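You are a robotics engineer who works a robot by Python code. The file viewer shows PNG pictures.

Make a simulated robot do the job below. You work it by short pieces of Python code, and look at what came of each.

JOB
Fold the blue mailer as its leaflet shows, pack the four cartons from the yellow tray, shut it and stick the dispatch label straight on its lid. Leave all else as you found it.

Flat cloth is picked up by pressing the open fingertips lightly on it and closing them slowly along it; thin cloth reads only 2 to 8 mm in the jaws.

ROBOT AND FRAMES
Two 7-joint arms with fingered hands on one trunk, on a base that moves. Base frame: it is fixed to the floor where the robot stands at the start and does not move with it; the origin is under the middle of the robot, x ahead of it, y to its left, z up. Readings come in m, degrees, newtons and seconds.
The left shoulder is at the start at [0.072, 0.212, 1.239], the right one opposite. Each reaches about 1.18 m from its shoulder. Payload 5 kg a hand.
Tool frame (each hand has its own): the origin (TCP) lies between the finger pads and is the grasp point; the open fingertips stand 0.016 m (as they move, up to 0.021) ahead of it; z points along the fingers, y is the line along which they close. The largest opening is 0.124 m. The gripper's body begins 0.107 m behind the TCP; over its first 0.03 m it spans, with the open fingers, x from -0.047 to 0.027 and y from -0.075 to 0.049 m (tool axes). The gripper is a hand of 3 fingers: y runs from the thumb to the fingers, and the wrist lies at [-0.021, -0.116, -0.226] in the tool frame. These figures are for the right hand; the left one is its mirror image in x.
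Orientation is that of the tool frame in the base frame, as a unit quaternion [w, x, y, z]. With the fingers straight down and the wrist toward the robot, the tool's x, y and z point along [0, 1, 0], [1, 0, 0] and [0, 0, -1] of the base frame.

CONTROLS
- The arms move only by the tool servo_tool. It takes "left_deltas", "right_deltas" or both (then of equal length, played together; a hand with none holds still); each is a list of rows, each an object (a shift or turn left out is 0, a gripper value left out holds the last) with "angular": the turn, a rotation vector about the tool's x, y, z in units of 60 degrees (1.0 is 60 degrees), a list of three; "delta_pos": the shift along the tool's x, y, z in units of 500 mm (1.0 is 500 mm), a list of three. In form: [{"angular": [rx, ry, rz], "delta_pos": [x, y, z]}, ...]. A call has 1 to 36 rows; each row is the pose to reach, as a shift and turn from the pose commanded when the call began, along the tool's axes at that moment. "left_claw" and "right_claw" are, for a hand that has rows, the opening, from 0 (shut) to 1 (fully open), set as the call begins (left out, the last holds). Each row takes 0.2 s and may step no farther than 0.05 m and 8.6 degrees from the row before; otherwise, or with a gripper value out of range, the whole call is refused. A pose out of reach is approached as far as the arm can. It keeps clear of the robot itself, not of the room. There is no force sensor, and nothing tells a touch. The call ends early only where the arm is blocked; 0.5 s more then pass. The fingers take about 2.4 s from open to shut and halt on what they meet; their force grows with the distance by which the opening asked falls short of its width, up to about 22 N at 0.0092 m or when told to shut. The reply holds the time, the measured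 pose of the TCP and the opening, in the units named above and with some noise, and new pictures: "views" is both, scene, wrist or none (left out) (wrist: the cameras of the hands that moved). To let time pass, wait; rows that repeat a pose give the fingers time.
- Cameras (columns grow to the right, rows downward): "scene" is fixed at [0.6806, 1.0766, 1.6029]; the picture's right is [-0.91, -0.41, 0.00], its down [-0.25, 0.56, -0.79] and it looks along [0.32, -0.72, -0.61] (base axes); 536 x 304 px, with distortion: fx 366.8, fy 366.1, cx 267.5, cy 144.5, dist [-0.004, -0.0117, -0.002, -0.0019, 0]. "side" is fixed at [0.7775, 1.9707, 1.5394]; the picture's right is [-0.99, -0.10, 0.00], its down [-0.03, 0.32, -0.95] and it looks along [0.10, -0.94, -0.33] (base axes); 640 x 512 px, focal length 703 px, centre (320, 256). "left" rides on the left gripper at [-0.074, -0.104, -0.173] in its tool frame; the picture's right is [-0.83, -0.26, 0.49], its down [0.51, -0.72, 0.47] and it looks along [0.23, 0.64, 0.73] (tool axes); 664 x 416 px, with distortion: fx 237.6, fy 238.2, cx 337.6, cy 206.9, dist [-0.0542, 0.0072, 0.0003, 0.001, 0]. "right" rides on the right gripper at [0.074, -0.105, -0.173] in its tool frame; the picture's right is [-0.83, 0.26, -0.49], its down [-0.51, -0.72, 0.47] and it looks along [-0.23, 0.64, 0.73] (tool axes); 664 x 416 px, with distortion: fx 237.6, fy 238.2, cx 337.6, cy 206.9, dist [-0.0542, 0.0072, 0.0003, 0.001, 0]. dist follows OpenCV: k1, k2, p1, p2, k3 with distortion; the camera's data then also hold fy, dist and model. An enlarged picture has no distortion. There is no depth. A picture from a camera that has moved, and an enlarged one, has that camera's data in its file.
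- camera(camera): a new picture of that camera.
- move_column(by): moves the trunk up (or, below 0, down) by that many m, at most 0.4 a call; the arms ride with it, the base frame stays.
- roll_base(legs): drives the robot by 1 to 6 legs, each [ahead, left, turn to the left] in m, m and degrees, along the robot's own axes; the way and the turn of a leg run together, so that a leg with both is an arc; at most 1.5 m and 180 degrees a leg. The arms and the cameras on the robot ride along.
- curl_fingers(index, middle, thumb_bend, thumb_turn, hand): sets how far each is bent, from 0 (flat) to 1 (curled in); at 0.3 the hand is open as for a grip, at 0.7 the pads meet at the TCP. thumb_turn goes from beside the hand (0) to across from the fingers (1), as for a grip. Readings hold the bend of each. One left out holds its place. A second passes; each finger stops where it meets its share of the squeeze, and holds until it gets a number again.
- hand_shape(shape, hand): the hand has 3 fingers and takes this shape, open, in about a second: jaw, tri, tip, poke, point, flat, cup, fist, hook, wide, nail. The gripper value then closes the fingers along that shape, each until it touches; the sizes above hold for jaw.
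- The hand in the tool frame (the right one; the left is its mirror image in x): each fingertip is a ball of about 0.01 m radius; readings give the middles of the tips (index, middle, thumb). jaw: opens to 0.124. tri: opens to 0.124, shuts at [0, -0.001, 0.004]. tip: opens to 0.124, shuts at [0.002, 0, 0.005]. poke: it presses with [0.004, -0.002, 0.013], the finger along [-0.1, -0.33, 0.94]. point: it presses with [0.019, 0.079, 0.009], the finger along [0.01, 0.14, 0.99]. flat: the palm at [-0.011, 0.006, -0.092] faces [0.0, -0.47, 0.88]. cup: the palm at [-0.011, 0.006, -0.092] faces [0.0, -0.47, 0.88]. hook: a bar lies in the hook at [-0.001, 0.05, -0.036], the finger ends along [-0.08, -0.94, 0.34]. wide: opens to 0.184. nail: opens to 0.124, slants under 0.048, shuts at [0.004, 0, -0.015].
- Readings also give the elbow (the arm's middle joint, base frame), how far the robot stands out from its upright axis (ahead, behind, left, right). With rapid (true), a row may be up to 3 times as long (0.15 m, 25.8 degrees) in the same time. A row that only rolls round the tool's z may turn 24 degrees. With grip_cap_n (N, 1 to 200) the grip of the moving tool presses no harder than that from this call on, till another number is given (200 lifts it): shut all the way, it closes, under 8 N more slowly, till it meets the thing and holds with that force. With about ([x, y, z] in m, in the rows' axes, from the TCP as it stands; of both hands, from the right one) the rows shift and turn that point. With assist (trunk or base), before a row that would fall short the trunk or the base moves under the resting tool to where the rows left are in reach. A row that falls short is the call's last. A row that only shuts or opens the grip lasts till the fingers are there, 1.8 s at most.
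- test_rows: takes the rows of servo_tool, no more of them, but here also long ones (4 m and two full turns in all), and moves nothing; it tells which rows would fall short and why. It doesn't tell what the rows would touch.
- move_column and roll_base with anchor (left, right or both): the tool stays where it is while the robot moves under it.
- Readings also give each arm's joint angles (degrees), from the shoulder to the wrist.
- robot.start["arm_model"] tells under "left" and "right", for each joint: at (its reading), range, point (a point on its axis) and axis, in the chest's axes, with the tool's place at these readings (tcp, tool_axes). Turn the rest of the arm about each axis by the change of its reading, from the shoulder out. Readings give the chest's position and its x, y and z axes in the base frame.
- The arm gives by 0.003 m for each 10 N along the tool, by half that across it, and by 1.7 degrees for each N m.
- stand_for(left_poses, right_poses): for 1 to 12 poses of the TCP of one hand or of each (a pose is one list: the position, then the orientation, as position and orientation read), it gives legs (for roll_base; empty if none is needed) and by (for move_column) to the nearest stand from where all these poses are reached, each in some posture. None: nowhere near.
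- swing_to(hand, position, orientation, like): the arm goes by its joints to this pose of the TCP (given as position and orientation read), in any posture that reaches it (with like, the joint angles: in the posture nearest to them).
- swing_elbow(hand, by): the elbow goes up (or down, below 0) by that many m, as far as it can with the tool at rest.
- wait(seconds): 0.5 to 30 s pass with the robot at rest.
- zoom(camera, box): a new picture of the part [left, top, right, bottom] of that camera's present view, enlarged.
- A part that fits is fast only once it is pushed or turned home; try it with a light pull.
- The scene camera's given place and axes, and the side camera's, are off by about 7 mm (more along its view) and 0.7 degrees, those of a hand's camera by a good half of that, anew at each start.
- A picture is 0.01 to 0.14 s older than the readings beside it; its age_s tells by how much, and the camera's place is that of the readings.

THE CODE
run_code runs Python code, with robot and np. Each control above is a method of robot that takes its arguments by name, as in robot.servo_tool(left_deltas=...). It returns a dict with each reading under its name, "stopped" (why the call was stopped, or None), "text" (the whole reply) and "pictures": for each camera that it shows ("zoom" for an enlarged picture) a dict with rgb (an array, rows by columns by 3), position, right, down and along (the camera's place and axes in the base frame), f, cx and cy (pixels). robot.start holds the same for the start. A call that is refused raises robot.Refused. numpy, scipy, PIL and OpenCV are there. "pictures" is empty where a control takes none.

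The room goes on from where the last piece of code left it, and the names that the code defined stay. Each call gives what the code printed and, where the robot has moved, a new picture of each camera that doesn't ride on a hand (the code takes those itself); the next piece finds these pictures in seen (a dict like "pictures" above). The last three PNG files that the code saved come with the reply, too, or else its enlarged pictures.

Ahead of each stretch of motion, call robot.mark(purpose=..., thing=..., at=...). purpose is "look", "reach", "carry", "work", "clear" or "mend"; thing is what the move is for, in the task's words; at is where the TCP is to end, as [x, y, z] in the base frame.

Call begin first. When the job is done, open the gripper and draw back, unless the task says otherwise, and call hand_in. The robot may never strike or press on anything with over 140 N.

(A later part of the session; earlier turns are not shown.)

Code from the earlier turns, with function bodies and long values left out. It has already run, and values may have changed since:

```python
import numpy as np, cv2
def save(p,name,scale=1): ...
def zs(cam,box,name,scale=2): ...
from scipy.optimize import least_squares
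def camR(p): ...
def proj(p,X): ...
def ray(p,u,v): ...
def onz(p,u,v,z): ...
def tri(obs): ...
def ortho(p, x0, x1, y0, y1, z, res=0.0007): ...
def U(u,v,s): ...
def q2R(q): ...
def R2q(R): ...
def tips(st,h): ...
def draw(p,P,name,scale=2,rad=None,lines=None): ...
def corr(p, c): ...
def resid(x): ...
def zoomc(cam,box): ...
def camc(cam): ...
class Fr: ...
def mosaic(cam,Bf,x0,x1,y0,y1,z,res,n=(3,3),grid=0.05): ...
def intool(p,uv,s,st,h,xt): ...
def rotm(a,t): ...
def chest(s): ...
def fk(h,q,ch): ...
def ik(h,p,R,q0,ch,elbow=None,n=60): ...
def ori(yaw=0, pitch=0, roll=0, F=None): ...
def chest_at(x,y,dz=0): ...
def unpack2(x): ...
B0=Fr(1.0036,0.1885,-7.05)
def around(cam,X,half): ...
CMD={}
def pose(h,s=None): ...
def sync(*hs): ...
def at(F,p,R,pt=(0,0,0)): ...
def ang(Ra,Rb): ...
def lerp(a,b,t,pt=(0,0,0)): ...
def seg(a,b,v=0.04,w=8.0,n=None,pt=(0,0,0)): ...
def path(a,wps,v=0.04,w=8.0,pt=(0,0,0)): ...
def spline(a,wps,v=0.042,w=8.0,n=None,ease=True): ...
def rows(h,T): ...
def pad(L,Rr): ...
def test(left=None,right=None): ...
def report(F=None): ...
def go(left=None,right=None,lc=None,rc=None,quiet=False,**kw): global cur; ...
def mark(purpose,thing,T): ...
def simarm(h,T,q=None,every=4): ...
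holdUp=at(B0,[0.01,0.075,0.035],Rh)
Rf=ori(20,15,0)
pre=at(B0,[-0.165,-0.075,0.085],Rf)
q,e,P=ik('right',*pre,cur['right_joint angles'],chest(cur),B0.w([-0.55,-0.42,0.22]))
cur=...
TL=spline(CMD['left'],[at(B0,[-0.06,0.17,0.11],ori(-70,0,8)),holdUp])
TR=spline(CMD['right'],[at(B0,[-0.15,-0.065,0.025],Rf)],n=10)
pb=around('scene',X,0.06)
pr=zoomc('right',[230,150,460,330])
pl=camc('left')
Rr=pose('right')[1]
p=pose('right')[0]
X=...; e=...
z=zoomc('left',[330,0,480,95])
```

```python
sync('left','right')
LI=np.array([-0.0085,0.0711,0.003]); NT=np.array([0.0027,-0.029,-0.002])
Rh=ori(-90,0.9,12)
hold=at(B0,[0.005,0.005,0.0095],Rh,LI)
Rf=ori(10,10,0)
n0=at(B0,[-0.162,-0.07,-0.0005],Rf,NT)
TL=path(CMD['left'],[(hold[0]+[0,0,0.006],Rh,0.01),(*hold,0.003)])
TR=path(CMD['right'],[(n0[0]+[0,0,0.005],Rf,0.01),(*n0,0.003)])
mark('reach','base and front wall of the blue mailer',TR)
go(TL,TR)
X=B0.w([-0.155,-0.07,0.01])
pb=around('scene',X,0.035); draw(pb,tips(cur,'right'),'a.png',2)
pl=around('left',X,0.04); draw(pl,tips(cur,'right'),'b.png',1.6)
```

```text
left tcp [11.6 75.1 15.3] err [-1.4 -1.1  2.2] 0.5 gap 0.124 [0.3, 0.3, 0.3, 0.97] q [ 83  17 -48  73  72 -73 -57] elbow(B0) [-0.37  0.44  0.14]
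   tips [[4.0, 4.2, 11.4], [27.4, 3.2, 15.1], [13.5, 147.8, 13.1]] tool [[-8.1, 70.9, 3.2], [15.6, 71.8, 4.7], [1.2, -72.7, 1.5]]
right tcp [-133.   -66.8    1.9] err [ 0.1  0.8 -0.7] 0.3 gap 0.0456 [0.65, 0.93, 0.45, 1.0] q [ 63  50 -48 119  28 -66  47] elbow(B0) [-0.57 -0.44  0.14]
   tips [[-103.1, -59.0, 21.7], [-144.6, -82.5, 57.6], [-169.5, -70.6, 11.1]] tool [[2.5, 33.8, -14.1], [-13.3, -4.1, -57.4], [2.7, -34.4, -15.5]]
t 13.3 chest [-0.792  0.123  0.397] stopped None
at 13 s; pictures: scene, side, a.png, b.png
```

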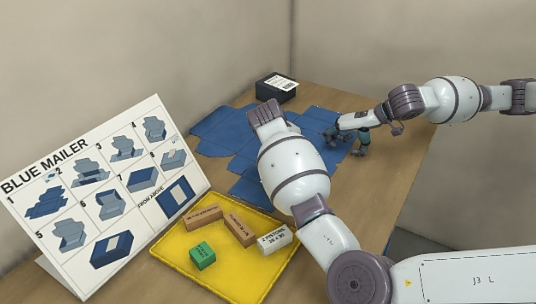

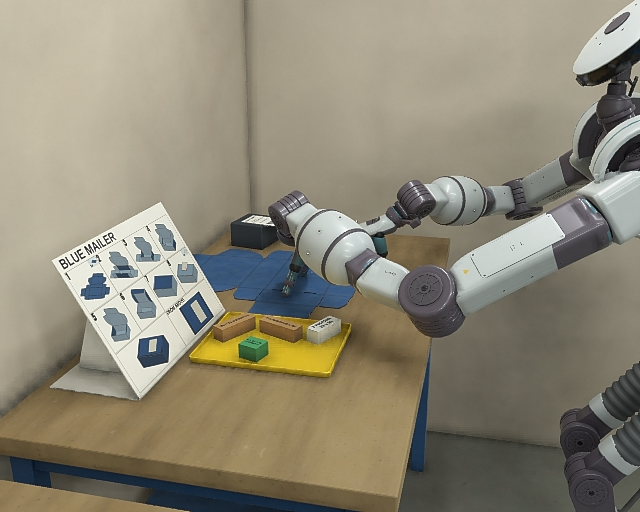

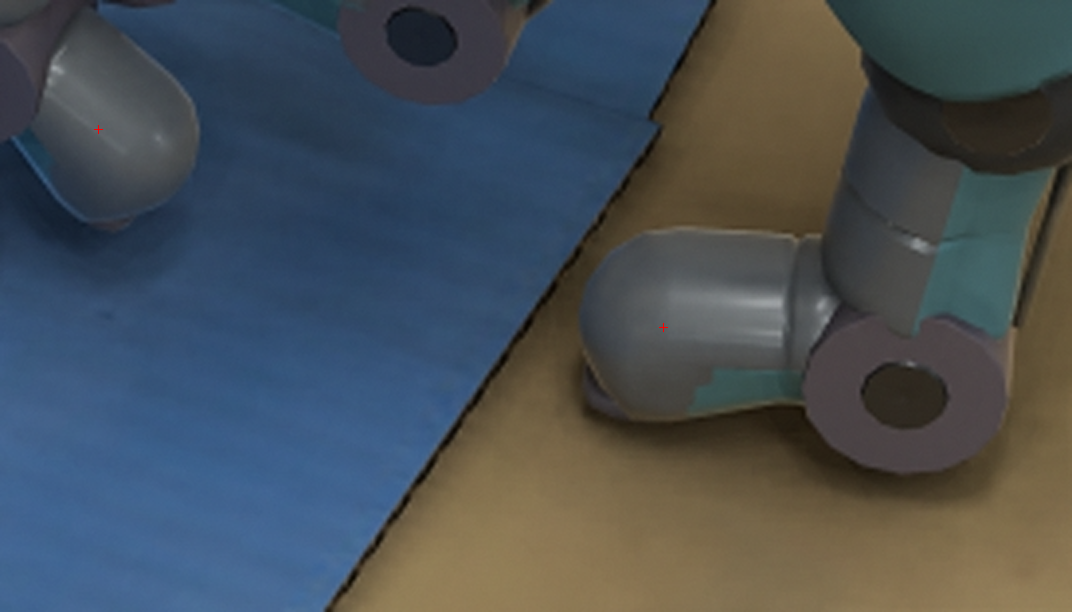

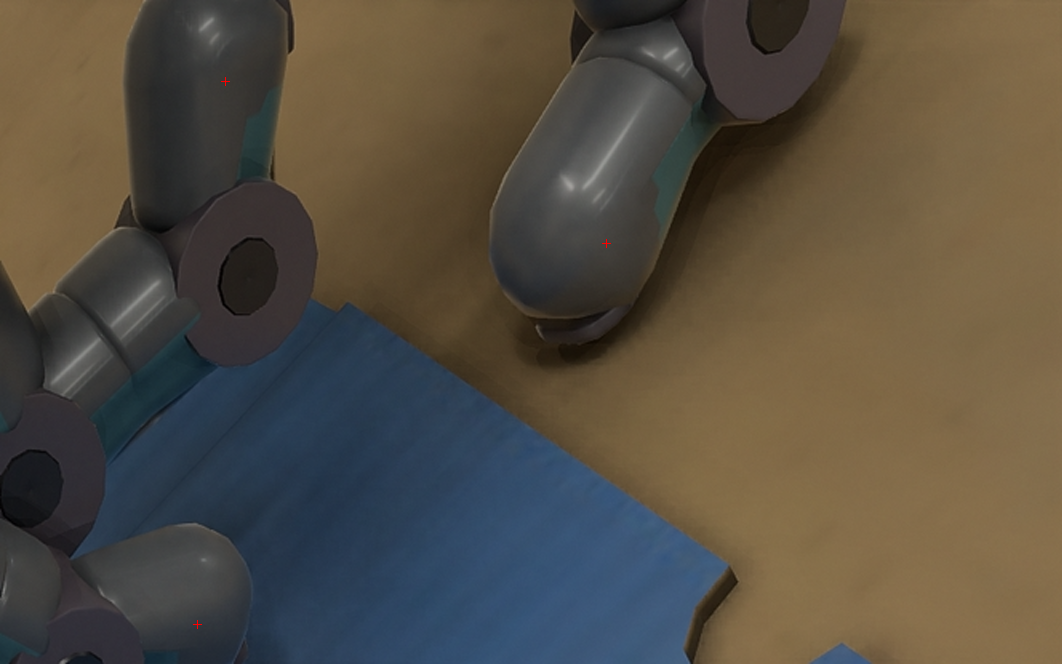

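```python
n1=at(B0,[-0.157,-0.07,-0.0025],Rf,NT)
TR=seg(CMD['right'],n1,n=2)
mark('work','front wall of the blue mailer',TR)
go(None,TR)
pb=around('scene',X,0.035); draw(pb,tips(cur,'right'),'a.png',2)
pl=around('left',X,0.04); draw(pl,tips(cur,'right'),'b.png',1.6)
```

```text
left tcp [13.2 76.6 14.3] err [0.3 0.5 1.2] 0.5 gap 0.115 [0.3, 0.3, 0.37, 0.98] q [ 83  17 -48  73  72 -73 -57] elbow(B0) [-0.37  0.44  0.15]
   tips [[5.0, 4.0, 9.5], [29.1, 4.7, 14.1], [13.6, 150.5, 12.1]] tool [[-8.9, 72.6, 4.0], [15.6, 71.8, 4.7], [-0.2, -73.9, 1.1]]
right tcp [-126.8  -66.9   -0.3] err [ 1.3  0.8 -0.9] 0.3 gap 0.0455 [0.65, 0.93, 0.45, 1.0] q [ 64  50 -48 118  28 -66  46] elbow(B0) [-0.57 -0.44  0.14]
   tips [[-96.9, -59.0, 19.5], [-138.3, -82.6, 55.4], [-163.2, -70.7, 8.9]] tool [[2.5, 33.8, -14.1], [-13.3, -4.1, -57.4], [2.7, -34.4, -15.5]]
t 14.8 chest [-0.792  0.124  0.397] stopped None
at 15 s; pictures: scene, side, a.png, b.png
```

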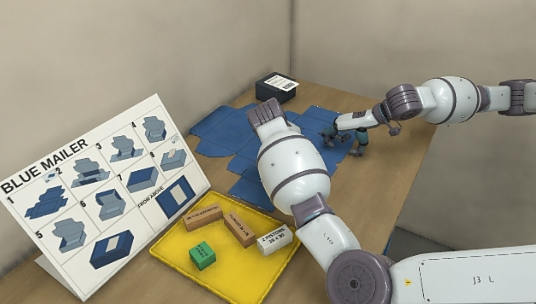

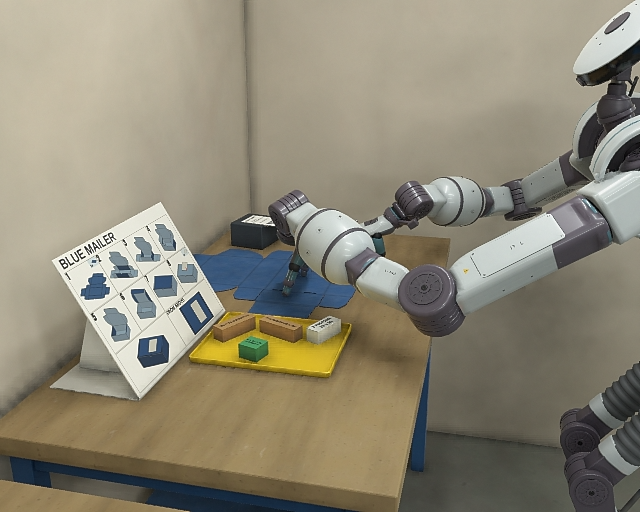

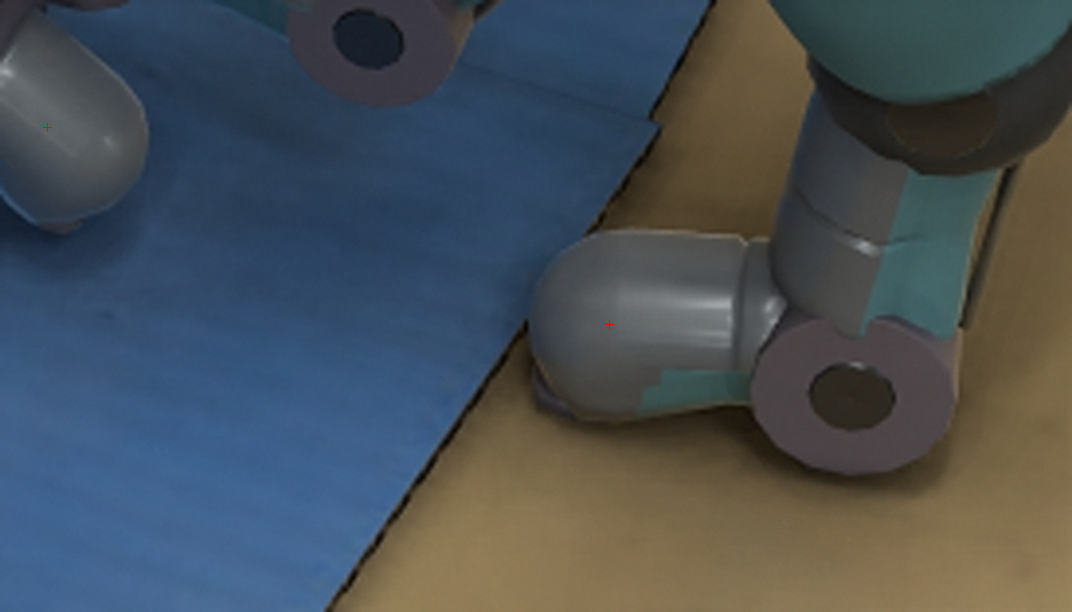

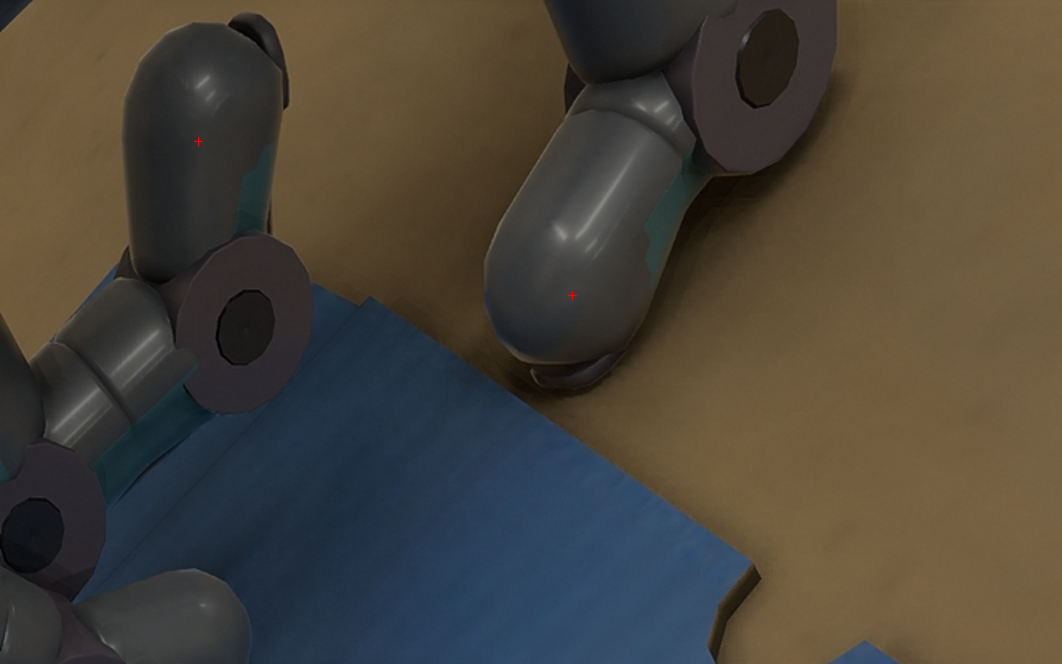

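```python
n2=at(B0,[-0.155,-0.07,-0.004],Rf,NT); n3=at(B0,[-0.151,-0.07,-0.004],Rf,NT)
TR=[n2]+seg(n2,n3,n=2)
go(None,TR)
pb=around('scene',X,0.035); draw(pb,tips(cur,'right'),'a.png',2)
pl=around('left',X,0.04); draw(pl,tips(cur,'right'),'b.png',1.6)
```

```text
left tcp [11.7 74.6 16.7] err [-1.2 -1.5  3.6] 0.8 gap 0.1089 [0.35, 0.3, 0.38, 0.98] q [ 83  17 -47  73  72 -73 -57] elbow(B0) [-0.37  0.44  0.14]
   tips [[5.5, 13.3, 11.6], [27.8, 2.8, 17.4], [11.0, 143.5, 12.5]] tool [[-7.4, 61.2, 5.2], [15.6, 71.8, 4.7], [-1.4, -69.0, 2.1]]
right tcp [-122.9  -68.     0. ] err [-0.8 -0.4  0.9] 0.2 gap 0.0468 [0.65, 0.93, 0.44, 1.0] q [ 64  50 -48 117  28 -66  46] elbow(B0) [-0.57 -0.44  0.14]
   tips [[-92.9, -60.2, 19.7], [-134.1, -83.7, 55.8], [-160.1, -71.7, 10.0]] tool [[2.5, 33.8, -14.1], [-13.3, -4.1, -57.4], [2.9, -35.0, -16.2]]
t 18.4 chest [-0.793  0.124  0.396] stopped None
at 19 s; pictures: scene, side, a.png, b.png
```

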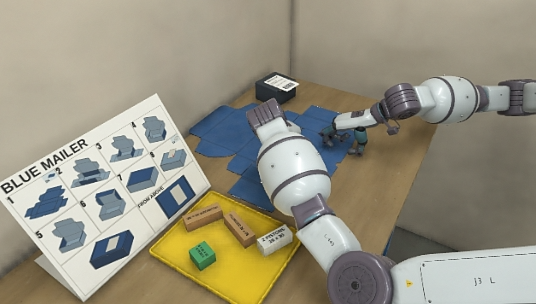

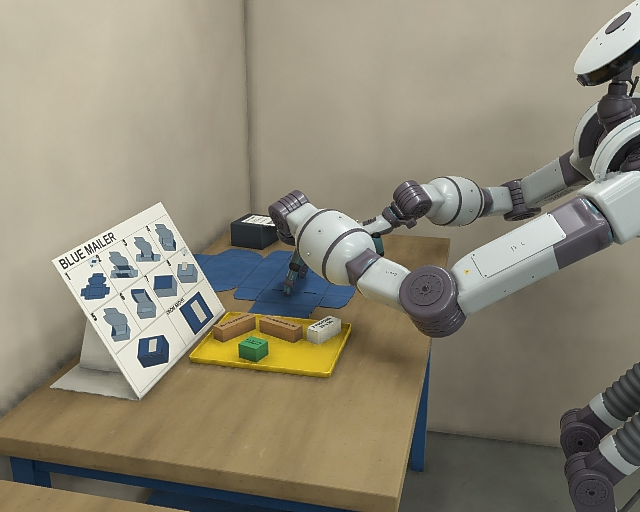

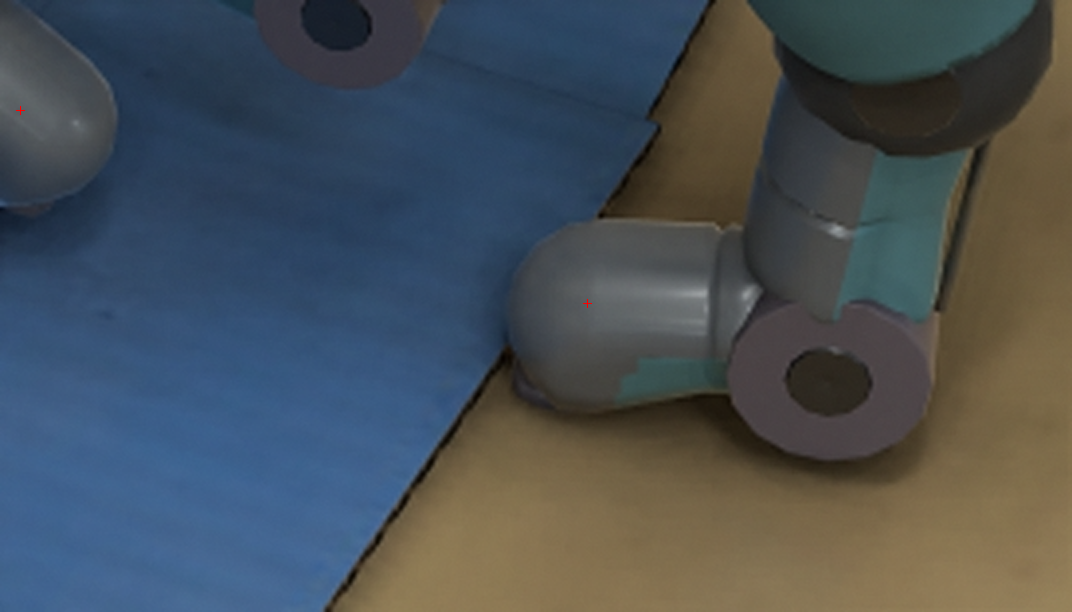

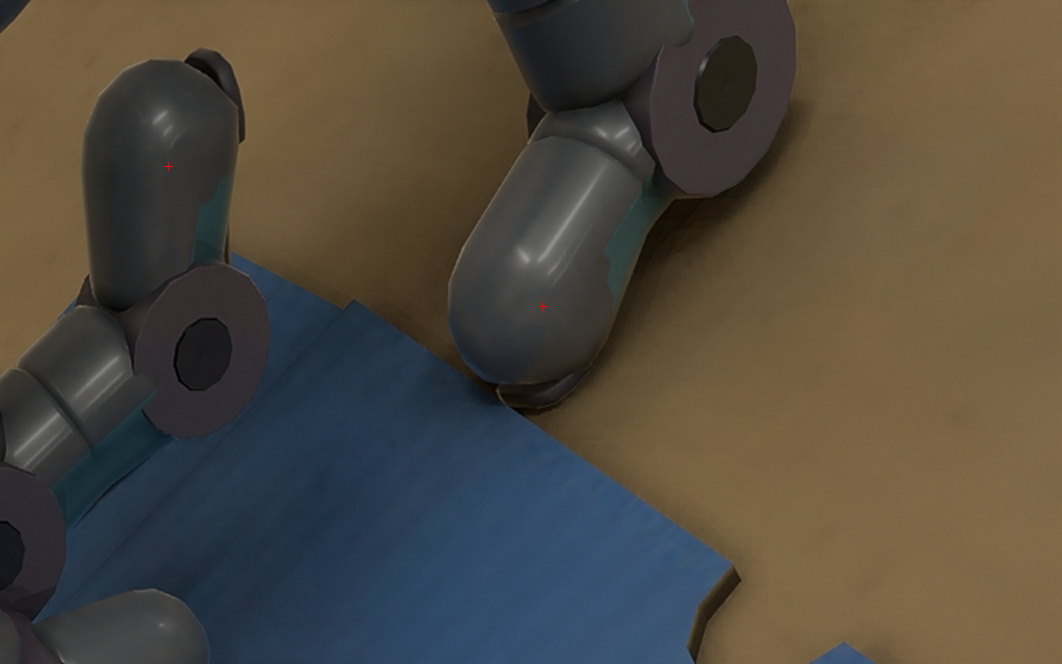

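```python
def arcF(th,r,y=-0.07,F=None,R=None):
    t=np.radians(th); return at(B0 if F is None else F,[-0.0795-r*np.cos(t),y,-0.001+r*np.sin(t)],Rf if R is None else R,NT)
n4=at(B0,[-0.1465,-0.07,-0.0035],Rf,NT)
TR=seg(CMD['right'],n4,n=2)+[arcF(a,0.0675) for a in (0,3,7,12,18)]
go(None,TR)
pb=around('scene',X,0.05); draw(pb,tips(cur,'right'),'a.png',2)
pl=around('left',X,0.05); draw(pl,tips(cur,'right'),'b.png',1.6)
```

```text
left tcp [11.5 75.  16.5] err [-1.4 -1.2  3.4] 0.7 gap 0.111 [0.31, 0.3, 0.38, 0.97] q [ 83  17 -48  73  72 -73 -57] elbow(B0) [-0.37  0.44  0.14]
   tips [[2.9, 5.6, 10.2], [27.2, 3.1, 16.2], [11.6, 144.1, 15.0]] tool [[-9.5, 69.4, 5.2], [15.6, 71.8, 4.7], [-0.5, -69.1, 0.6]]
right tcp [-120.4  -64.4   22.3] err [-5.7  3.3 -0.6] 0.2 gap 0.0454 [0.65, 0.93, 0.46, 1.0] q [ 66  50 -47 118  30 -68  45] elbow(B0) [-0.56 -0.44  0.14]
   tips [[-90.5, -56.4, 42.1], [-131.9, -79.8, 78.1], [-157.6, -66.5, 33.0]] tool [[2.5, 33.8, -14.1], [-13.3, -4.1, -57.4], [4.4, -34.6, -17.0]]
t 22.9 chest [-0.793  0.124  0.396] stopped None
at 23 s; pictures: scene, side, a.png, b.png
```

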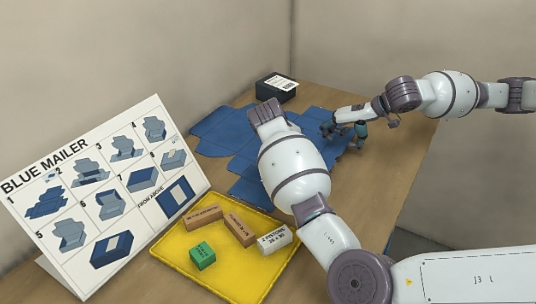

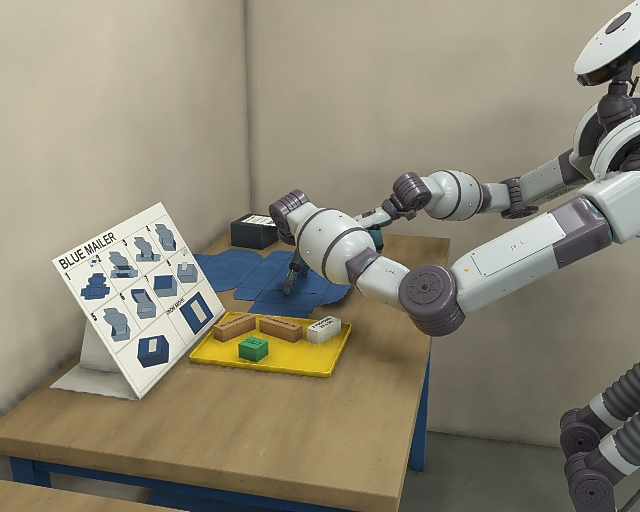

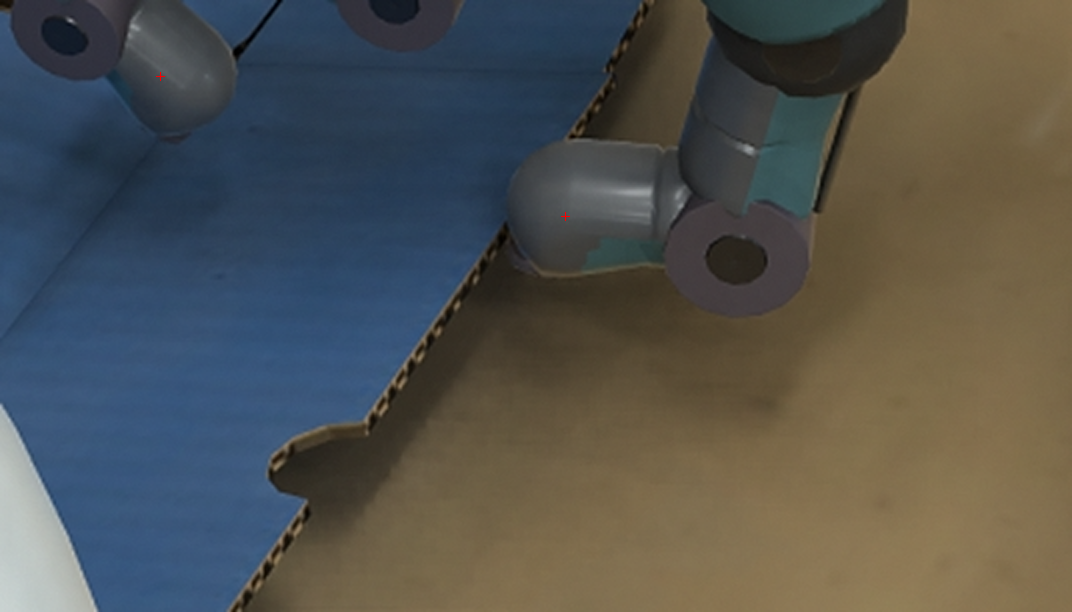

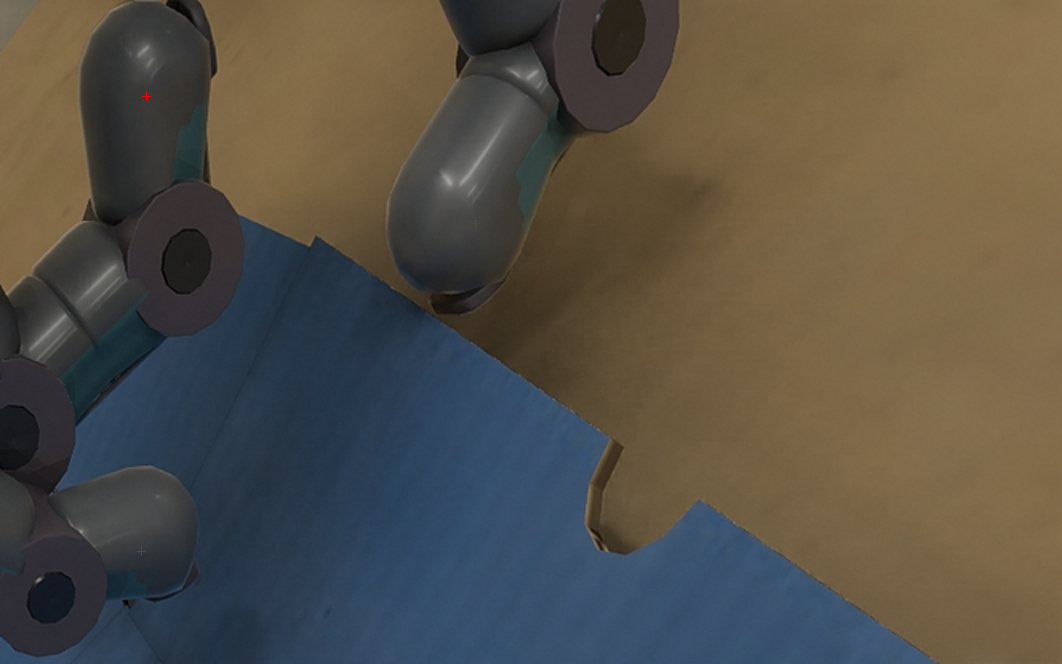

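```python
TR=[arcF(a,r) for a,r in ((24,0.069),(31,0.070),(38,0.0705),(45,0.0705),(52,0.0705),(50,0.076),(44,0.084))]
go(None,TR)
X=B0.w([-0.12,-0.07,0.03])
pb=around('scene',X,0.08); draw(pb,tips(cur,'right'),'a.png',2)
pl=camc('left'); draw(pl,tips(cur,'right'),'b.png',1.6)
```

```text
left tcp [12.  74.7 16.4] err [-0.9 -1.4  3.3] 0.5 gap 0.1115 [0.3, 0.3, 0.38, 0.97] q [ 83  17 -48  73  71 -73 -56] elbow(B0) [-0.37  0.44  0.15]
   tips [[5.2, 3.6, 11.7], [27.9, 2.9, 15.7], [11.0, 143.9, 13.9]] tool [[-7.5, 71.1, 3.8], [15.6, 71.8, 4.7], [-1.7, -69.2, 1.6]]
right tcp [-111.8  -67.7   60.7] err [-0.8 -0.1  0.3] 0.3 gap 0.0454 [0.65, 0.93, 0.46, 1.0] q [ 69  50 -46 118  33 -70  44] elbow(B0) [-0.54 -0.44  0.16]
   tips [[-82.0, -59.9, 80.6], [-123.6, -83.3, 116.4], [-148.4, -71.4, 71.8]] tool [[2.5, 33.8, -14.1], [-13.3, -4.1, -57.4], [2.8, -34.1, -17.5]]
t 27.3 chest [-0.792  0.124  0.398] stopped None
at 28 s; pictures: scene, side, a.png, b.png
```

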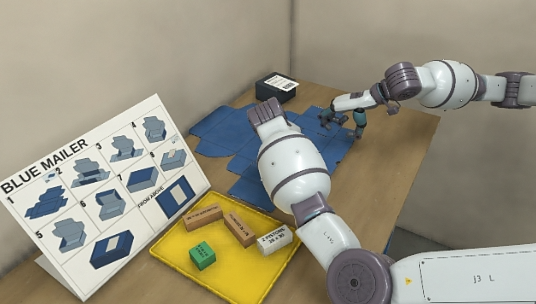

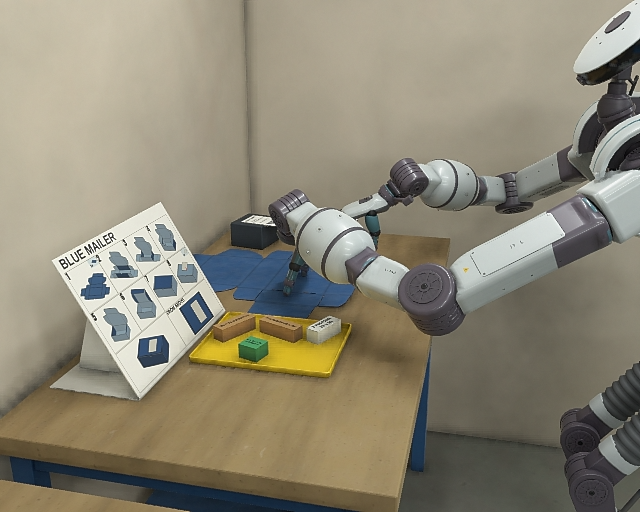

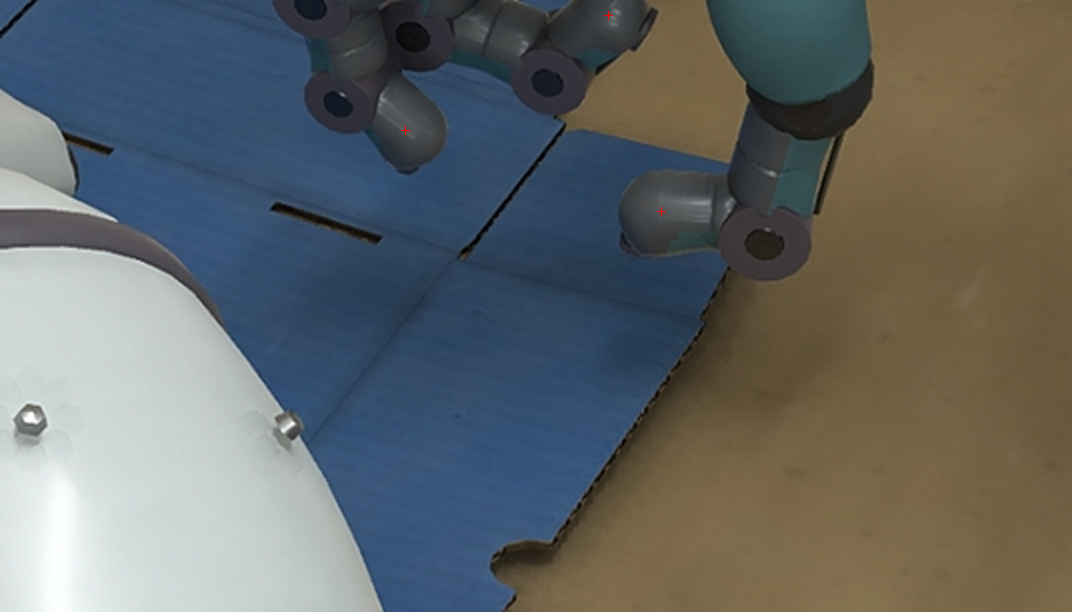

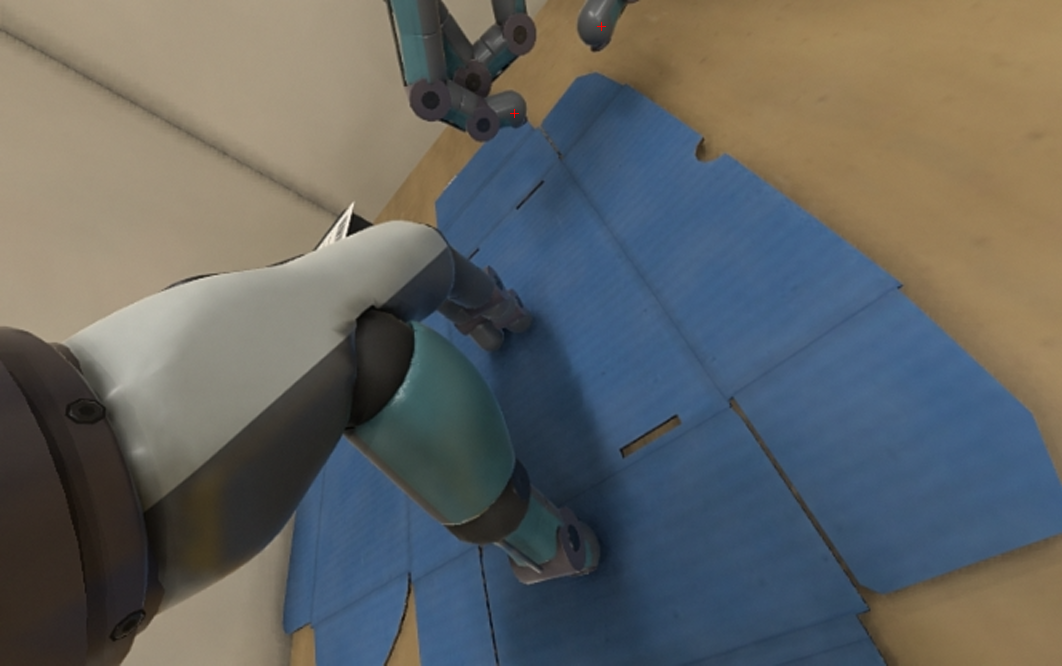

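```python
ZT=0.8495; B0=Fr(1.0036,0.1885,-7.05); B=B0
TH=0.0024
def Hm(axis,deg,p):
    R=rotm(axis,np.radians(deg));p=np.array([p[0],p[1],TH/2*1000])/1000;M=np.eye(4);M[:3,:3]=R;M[:3,3]=p-R@p;return M
ANG=dict(F=0,K=0,lid=0,tuck=0,dL=0,dR=0,eFL=0,eFR=0,eKL=0,eKR=0,sL=0,sR=0,aL=0,aR=0,bL=0,bR=0)
def frames(A):
    M={'base':np.eye(4)}
    M['F']=Hm([0,1,0],A['F'],(-79.5,0));M['K']=Hm([0,-1,0],A['K'],(79.5,0))
    M['lid']=M['K']@Hm([0,-1,0],A['lid'],(152,0));M['tuck']=M['lid']@Hm([0,-1,0],A['tuck'],(306,0))
    for s,n in((1,'L'),(-1,'R')):
        M['d'+n]=M['lid']@Hm([s,0,0],A['d'+n],(0,s*109.5))
        M['eF'+n]=M['F']@Hm([s,0,0],A['eF'+n],(0,s*118));M['eK'+n]=M['K']@Hm([s,0,0],A['eK'+n],(0,s*118))
        M['s'+n]=Hm([s,0,0],A['s'+n],(0,s*121));M['a'+n]=M['s'+n]@Hm([s,0,0],A['a'+n],(0,s*195));M['b'+n]=M['a'+n]@Hm([s,0,0],A['b'+n],(0,s*201))
    return M
POLY={'base':[(-79.5,-121),(79.5,-121),(79.5,121),(-79.5,121)],
'F':[(-79.5,-119),(-152.5,-119),(-152.5,-11),(-145,-8),(-141.5,0),(-145,8),(-152.5,11),(-152.5,119),(-79.5,119)],'K':[(79.5,-118),(152,-118),(152,118),(79.5,118)],
'lid':[(152,-109.5),(306,-109.5),(306,109.5),(152,109.5)],'tuck':[(306,-105),(353,-105),(367,-99),(373,-85),(373,85),(367,99),(353,105),(306,105)]}
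for s,n in((1,'L'),(-1,'R')):
    POLY['d'+n]=[(x,s*y) for x,y in[(153,109.5),(160,127),(178,147),(198,162),(219,173.5),(277,173.5),(299,109.5)]]
    POLY['eK'+n]=[(x,s*y) for x,y in[(82,118),(82,190),(85,193),(134,193),(146,168),(149.5,118)]]
    POLY['eF'+n]=[(-x,y) for x,y in POLY['eK'+n]]
    POLY['s'+n]=[(x,s*y) for x,y in[(-80.5,121),(-80.5,195),(80.5,195),(80.5,121)]]
    POLY['a'+n]=[(x,s*y) for x,y in[(-76.5,195),(-76.5,201),(76.5,201),(76.5,195)]]
    POLY['b'+n]=[(x,s*y) for x,y in[(-76.5,201),(-73.5,272),(-56,272),(-55,275.5),(-29,275.5),(-28,272),(28,272),(29,275.5),(55,275.5),(56,272),(73.5,272),(76.5,201)]]
def mpt(A,part,xy,z=TH/2):
    return (frames(A)[part]@np.array([xy[0]/1000,xy[1]/1000,z,1]))[:3]
def mlines(F,A):
    M=frames(A);out=[]
    for k,pl in POLY.items():
        P=np.array([[x/1000,y/1000,TH/2,1] for x,y in pl+pl[:1]])@M[k].T; out.append(F.w(P[:,:3]))
    return out
def fit(obs,free,pose_=False,F=None,A=None):
    "obs: (picture,(u,v),scale,part,(x,y))"
    F=B if F is None else F; A=dict(ANG if A is None else A)
    def un(x):
        a=dict(A);a.update(zip(free,x)); f=Fr(F.o[0]+x[-3]/1000,F.o[1]+x[-2]/1000,F.deg+x[-1]) if pose_ else F; return f,a
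    def rs(x):
        f,a=un(x);r=[]
        for p,uv,s,part,xy in obs:
            Xw=f.w(mpt(a,part,xy)); r+=list((proj(p,Xw)[0]-U(*uv,s))*((Xw-p['position'])@p['along'])/p['f']*1000)
        return np.array(r+list(0.002*(x-x0)))
    x0=np.array([A[k] for k in free]+([0,0,0] if pose_ else []),float)
    so=least_squares(rs,x0);f,a=un(so.x);print({k:round(a[k],1) for k in free},'pose(B0)',(B0.l(f.o)*1000).round(1),round(f.deg-B0.deg,2),'res mm',np.round(so.fun[:2*len(obs)],1));return f,a
f,a=fit([(pb,(703,322),2,'F',(-152.5,-119)),(pb,(552,543),2,'F',(-152.5,-11)),(pb,(463,259),2,'base',(-81,-119)),(pl,(902,287),1.6,'F',(-152.5,119)),(pl,(733,400),1.6,'base',(-81,119))],['F'],True)
ANG=a
draw(pb,None,'a.png',2,lines=mlines(f,a));draw(pl,None,'b.png',1.6,lines=mlines(f,a))
```

```text
{'F': np.float64(4.8)} pose(B0) [ 1.2 -0.7  0. ] -0.07 res mm [ 1.  -0.3 -0.2  0.2 -0.8  0.1  0.   0.2 -0.  -0.2]
at 28 s; pictures: a.png, b.png
```

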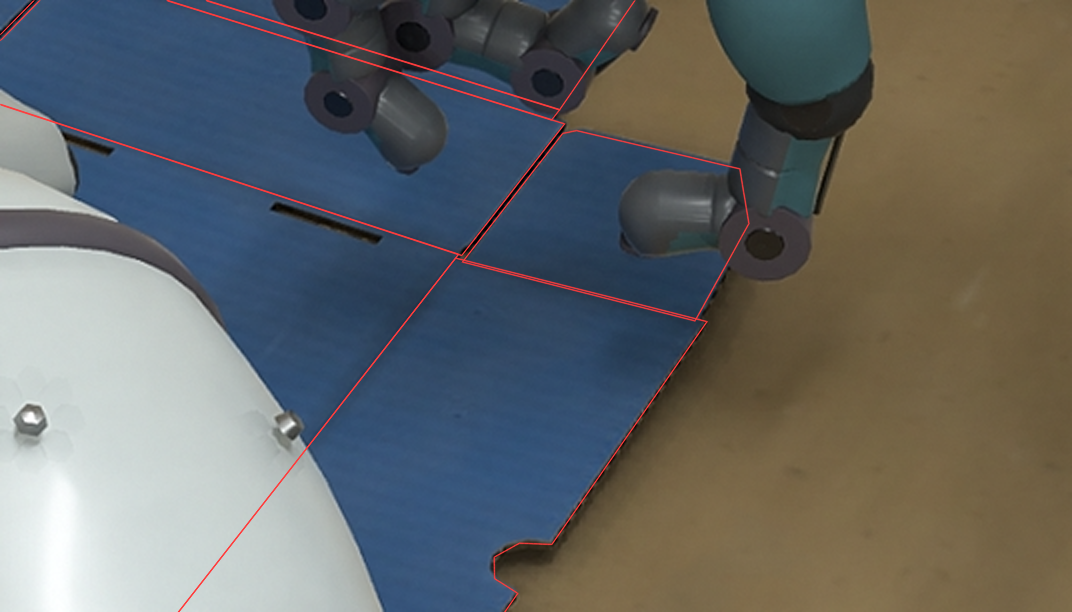

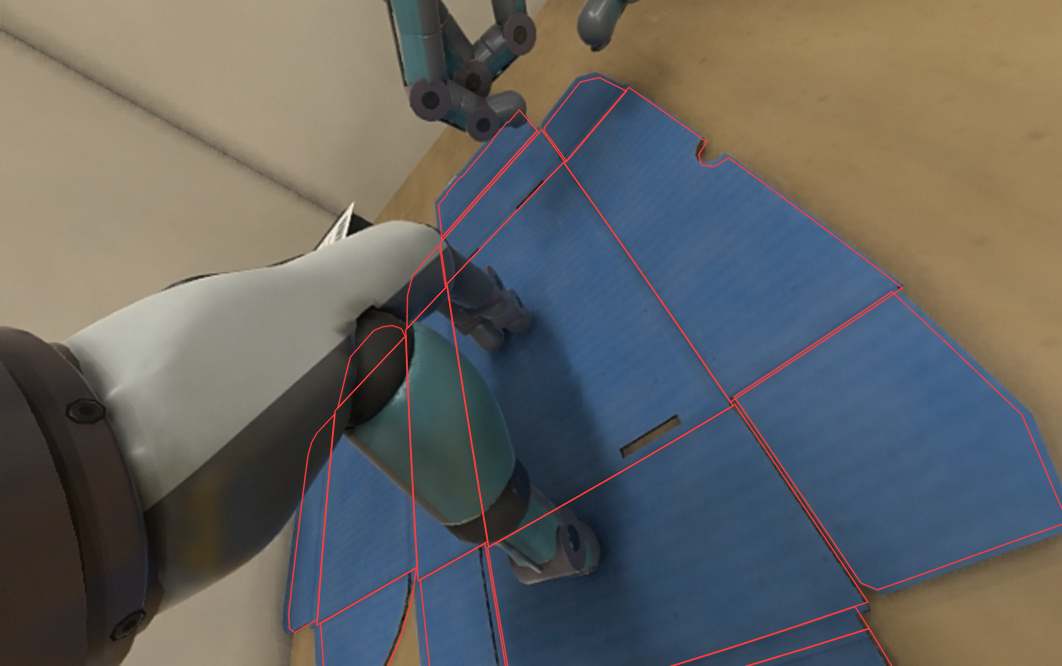

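```python
B=f
TC=np.array([0.0028,-0.0342,-0.0165])
def cF(th,r,y=-0.07,na=20):
    t=np.radians(th);n=np.radians(na)
    return at(B,[-0.0795-r*np.cos(t)-0.0105*np.cos(n),y,0.0012+r*np.sin(t)+0.0105*np.sin(n)],Rf,TC)
a0=at(B,[-0.172,-0.07,0.022],Rf,TC);a1=at(B,[-0.167,-0.07,0.0115],Rf,TC);a2=at(B,[-0.159,-0.07,0.0115],Rf,TC)
TR=path(CMD['right'],[(*a0,0.025),(*a1,0.008),(*a2,0.004)])
TR+=[cF(*k) for k in [(9,0.0695),(15,0.0695),(23,0.0695),(32,0.0695),(42,0.0695),(52,0.0695),(62,0.0695),(72,0.0695),(82,0.068)]]
TR+=[cF(th,r,na=na) for th,r,na in [(92,0.066,15),(102,0.064,15),(110,0.063,20),(114,0.063,24),(114,0.063,24),(100,0.063,20),(85,0.063,15),(70,0.063,15)]]
mark('work','front wall of the blue mailer',TR)
go(None,TR)
X=B.w([-0.09,-0.07,0.04])
pb=around('scene',X,0.09); draw(pb,tips(cur,'right'),'a.png',2)
pl=camc('left'); draw(pl,tips(cur,'right'),'b.png',1.6)
```

```text
left tcp [11.6 76.2 18.1] err [ 0.  -0.7  3.5] 0.6 gap 0.1092 [0.35, 0.3, 0.38, 0.97] q [ 83  17 -47  73  72 -73 -57] elbow(B0) [-0.37  0.44  0.15]
   tips [[4.7, 12.6, 11.8], [27.4, 4.3, 18.4], [10.6, 144.4, 14.8]] tool [[-8.0, 63.5, 6.1], [15.6, 71.8, 4.7], [-1.8, -68.3, 1.4]]
right tcp [-73.  -68.3  52.2] err [ 1.7 -1.9 -0.6] 0.3 gap 0.0451 [0.65, 0.93, 0.45, 1.0] q [ 70  47 -47 112  33 -68  41] elbow(B0) [-0.53 -0.42  0.15]
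   tips [[-43.2, -60.4, 72.1], [-84.7, -83.9, 107.9], [-109.3, -72.5, 62.4]] tool [[2.5, 33.8, -14.1], [-13.3, -4.1, -57.4], [2.3, -34.0, -16.6]]
t 33.1 chest [-0.793  0.124  0.399] stopped None
at 34 s; pictures: scene, side, a.png, b.png
```

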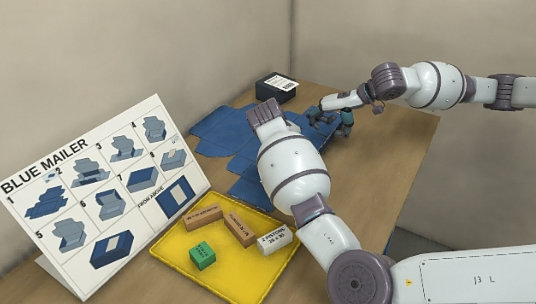

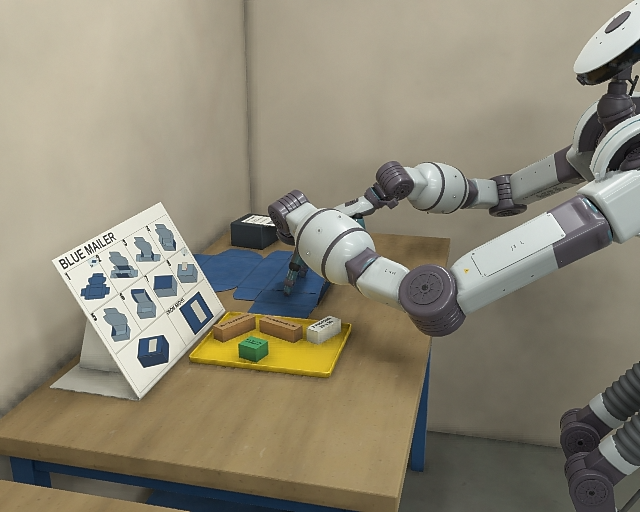

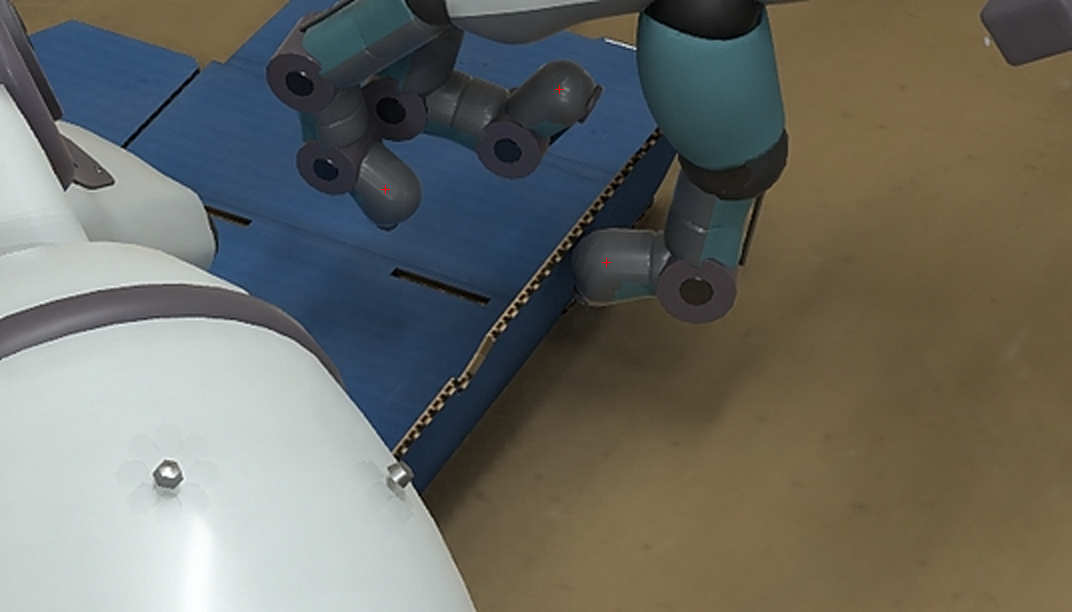

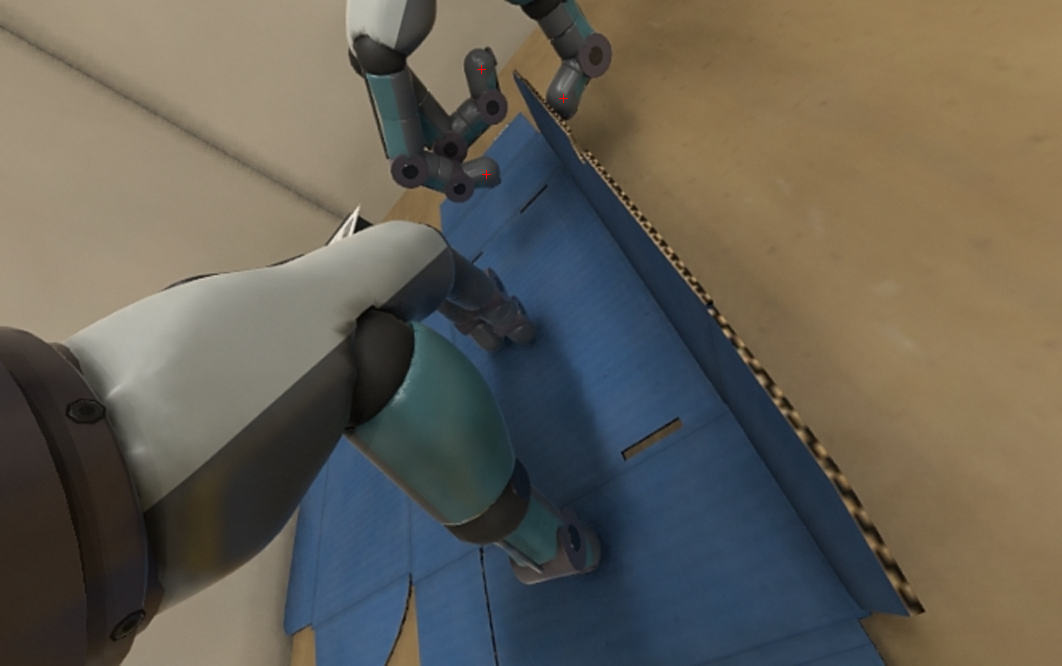

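```python
ANG['F']=75
f,a=fit([(pb,(492,336),2,'F',(-152.5,-11)),(pb,(455,383),2,'F',(-152.5,11)),(pl,(712,310),1.6,'F',(-152.5,119)),(pl,(916,612),1.6,'eFL',(-134,193)),(pl,(652,439),1.6,'base',(-42,114.5)),(pb,(440,286),2,'base',(-42,-114.5))],['F'],True)
draw(pb,None,'a.png',2,lines=mlines(f,a))
z=around('left',B.w([-0.1,-0.07,0.06]),0.03);draw(z,None,'b.png',1.6)
z=around('right',B.w([-0.1,-0.07,0.06]),0.04);draw(z,None,'c.png',1.6)
```

```text
{'F': np.float64(73.4)} pose(B0) [ 1.9 -0.   0. ] -0.52 res mm [-0.7  1.1  0.3 -0.6  0.6 -0.4 -1.  -0.7  0.4  0.1 -0.3  1.3]
at 36 s; pictures: a.png, b.png, c.png
```

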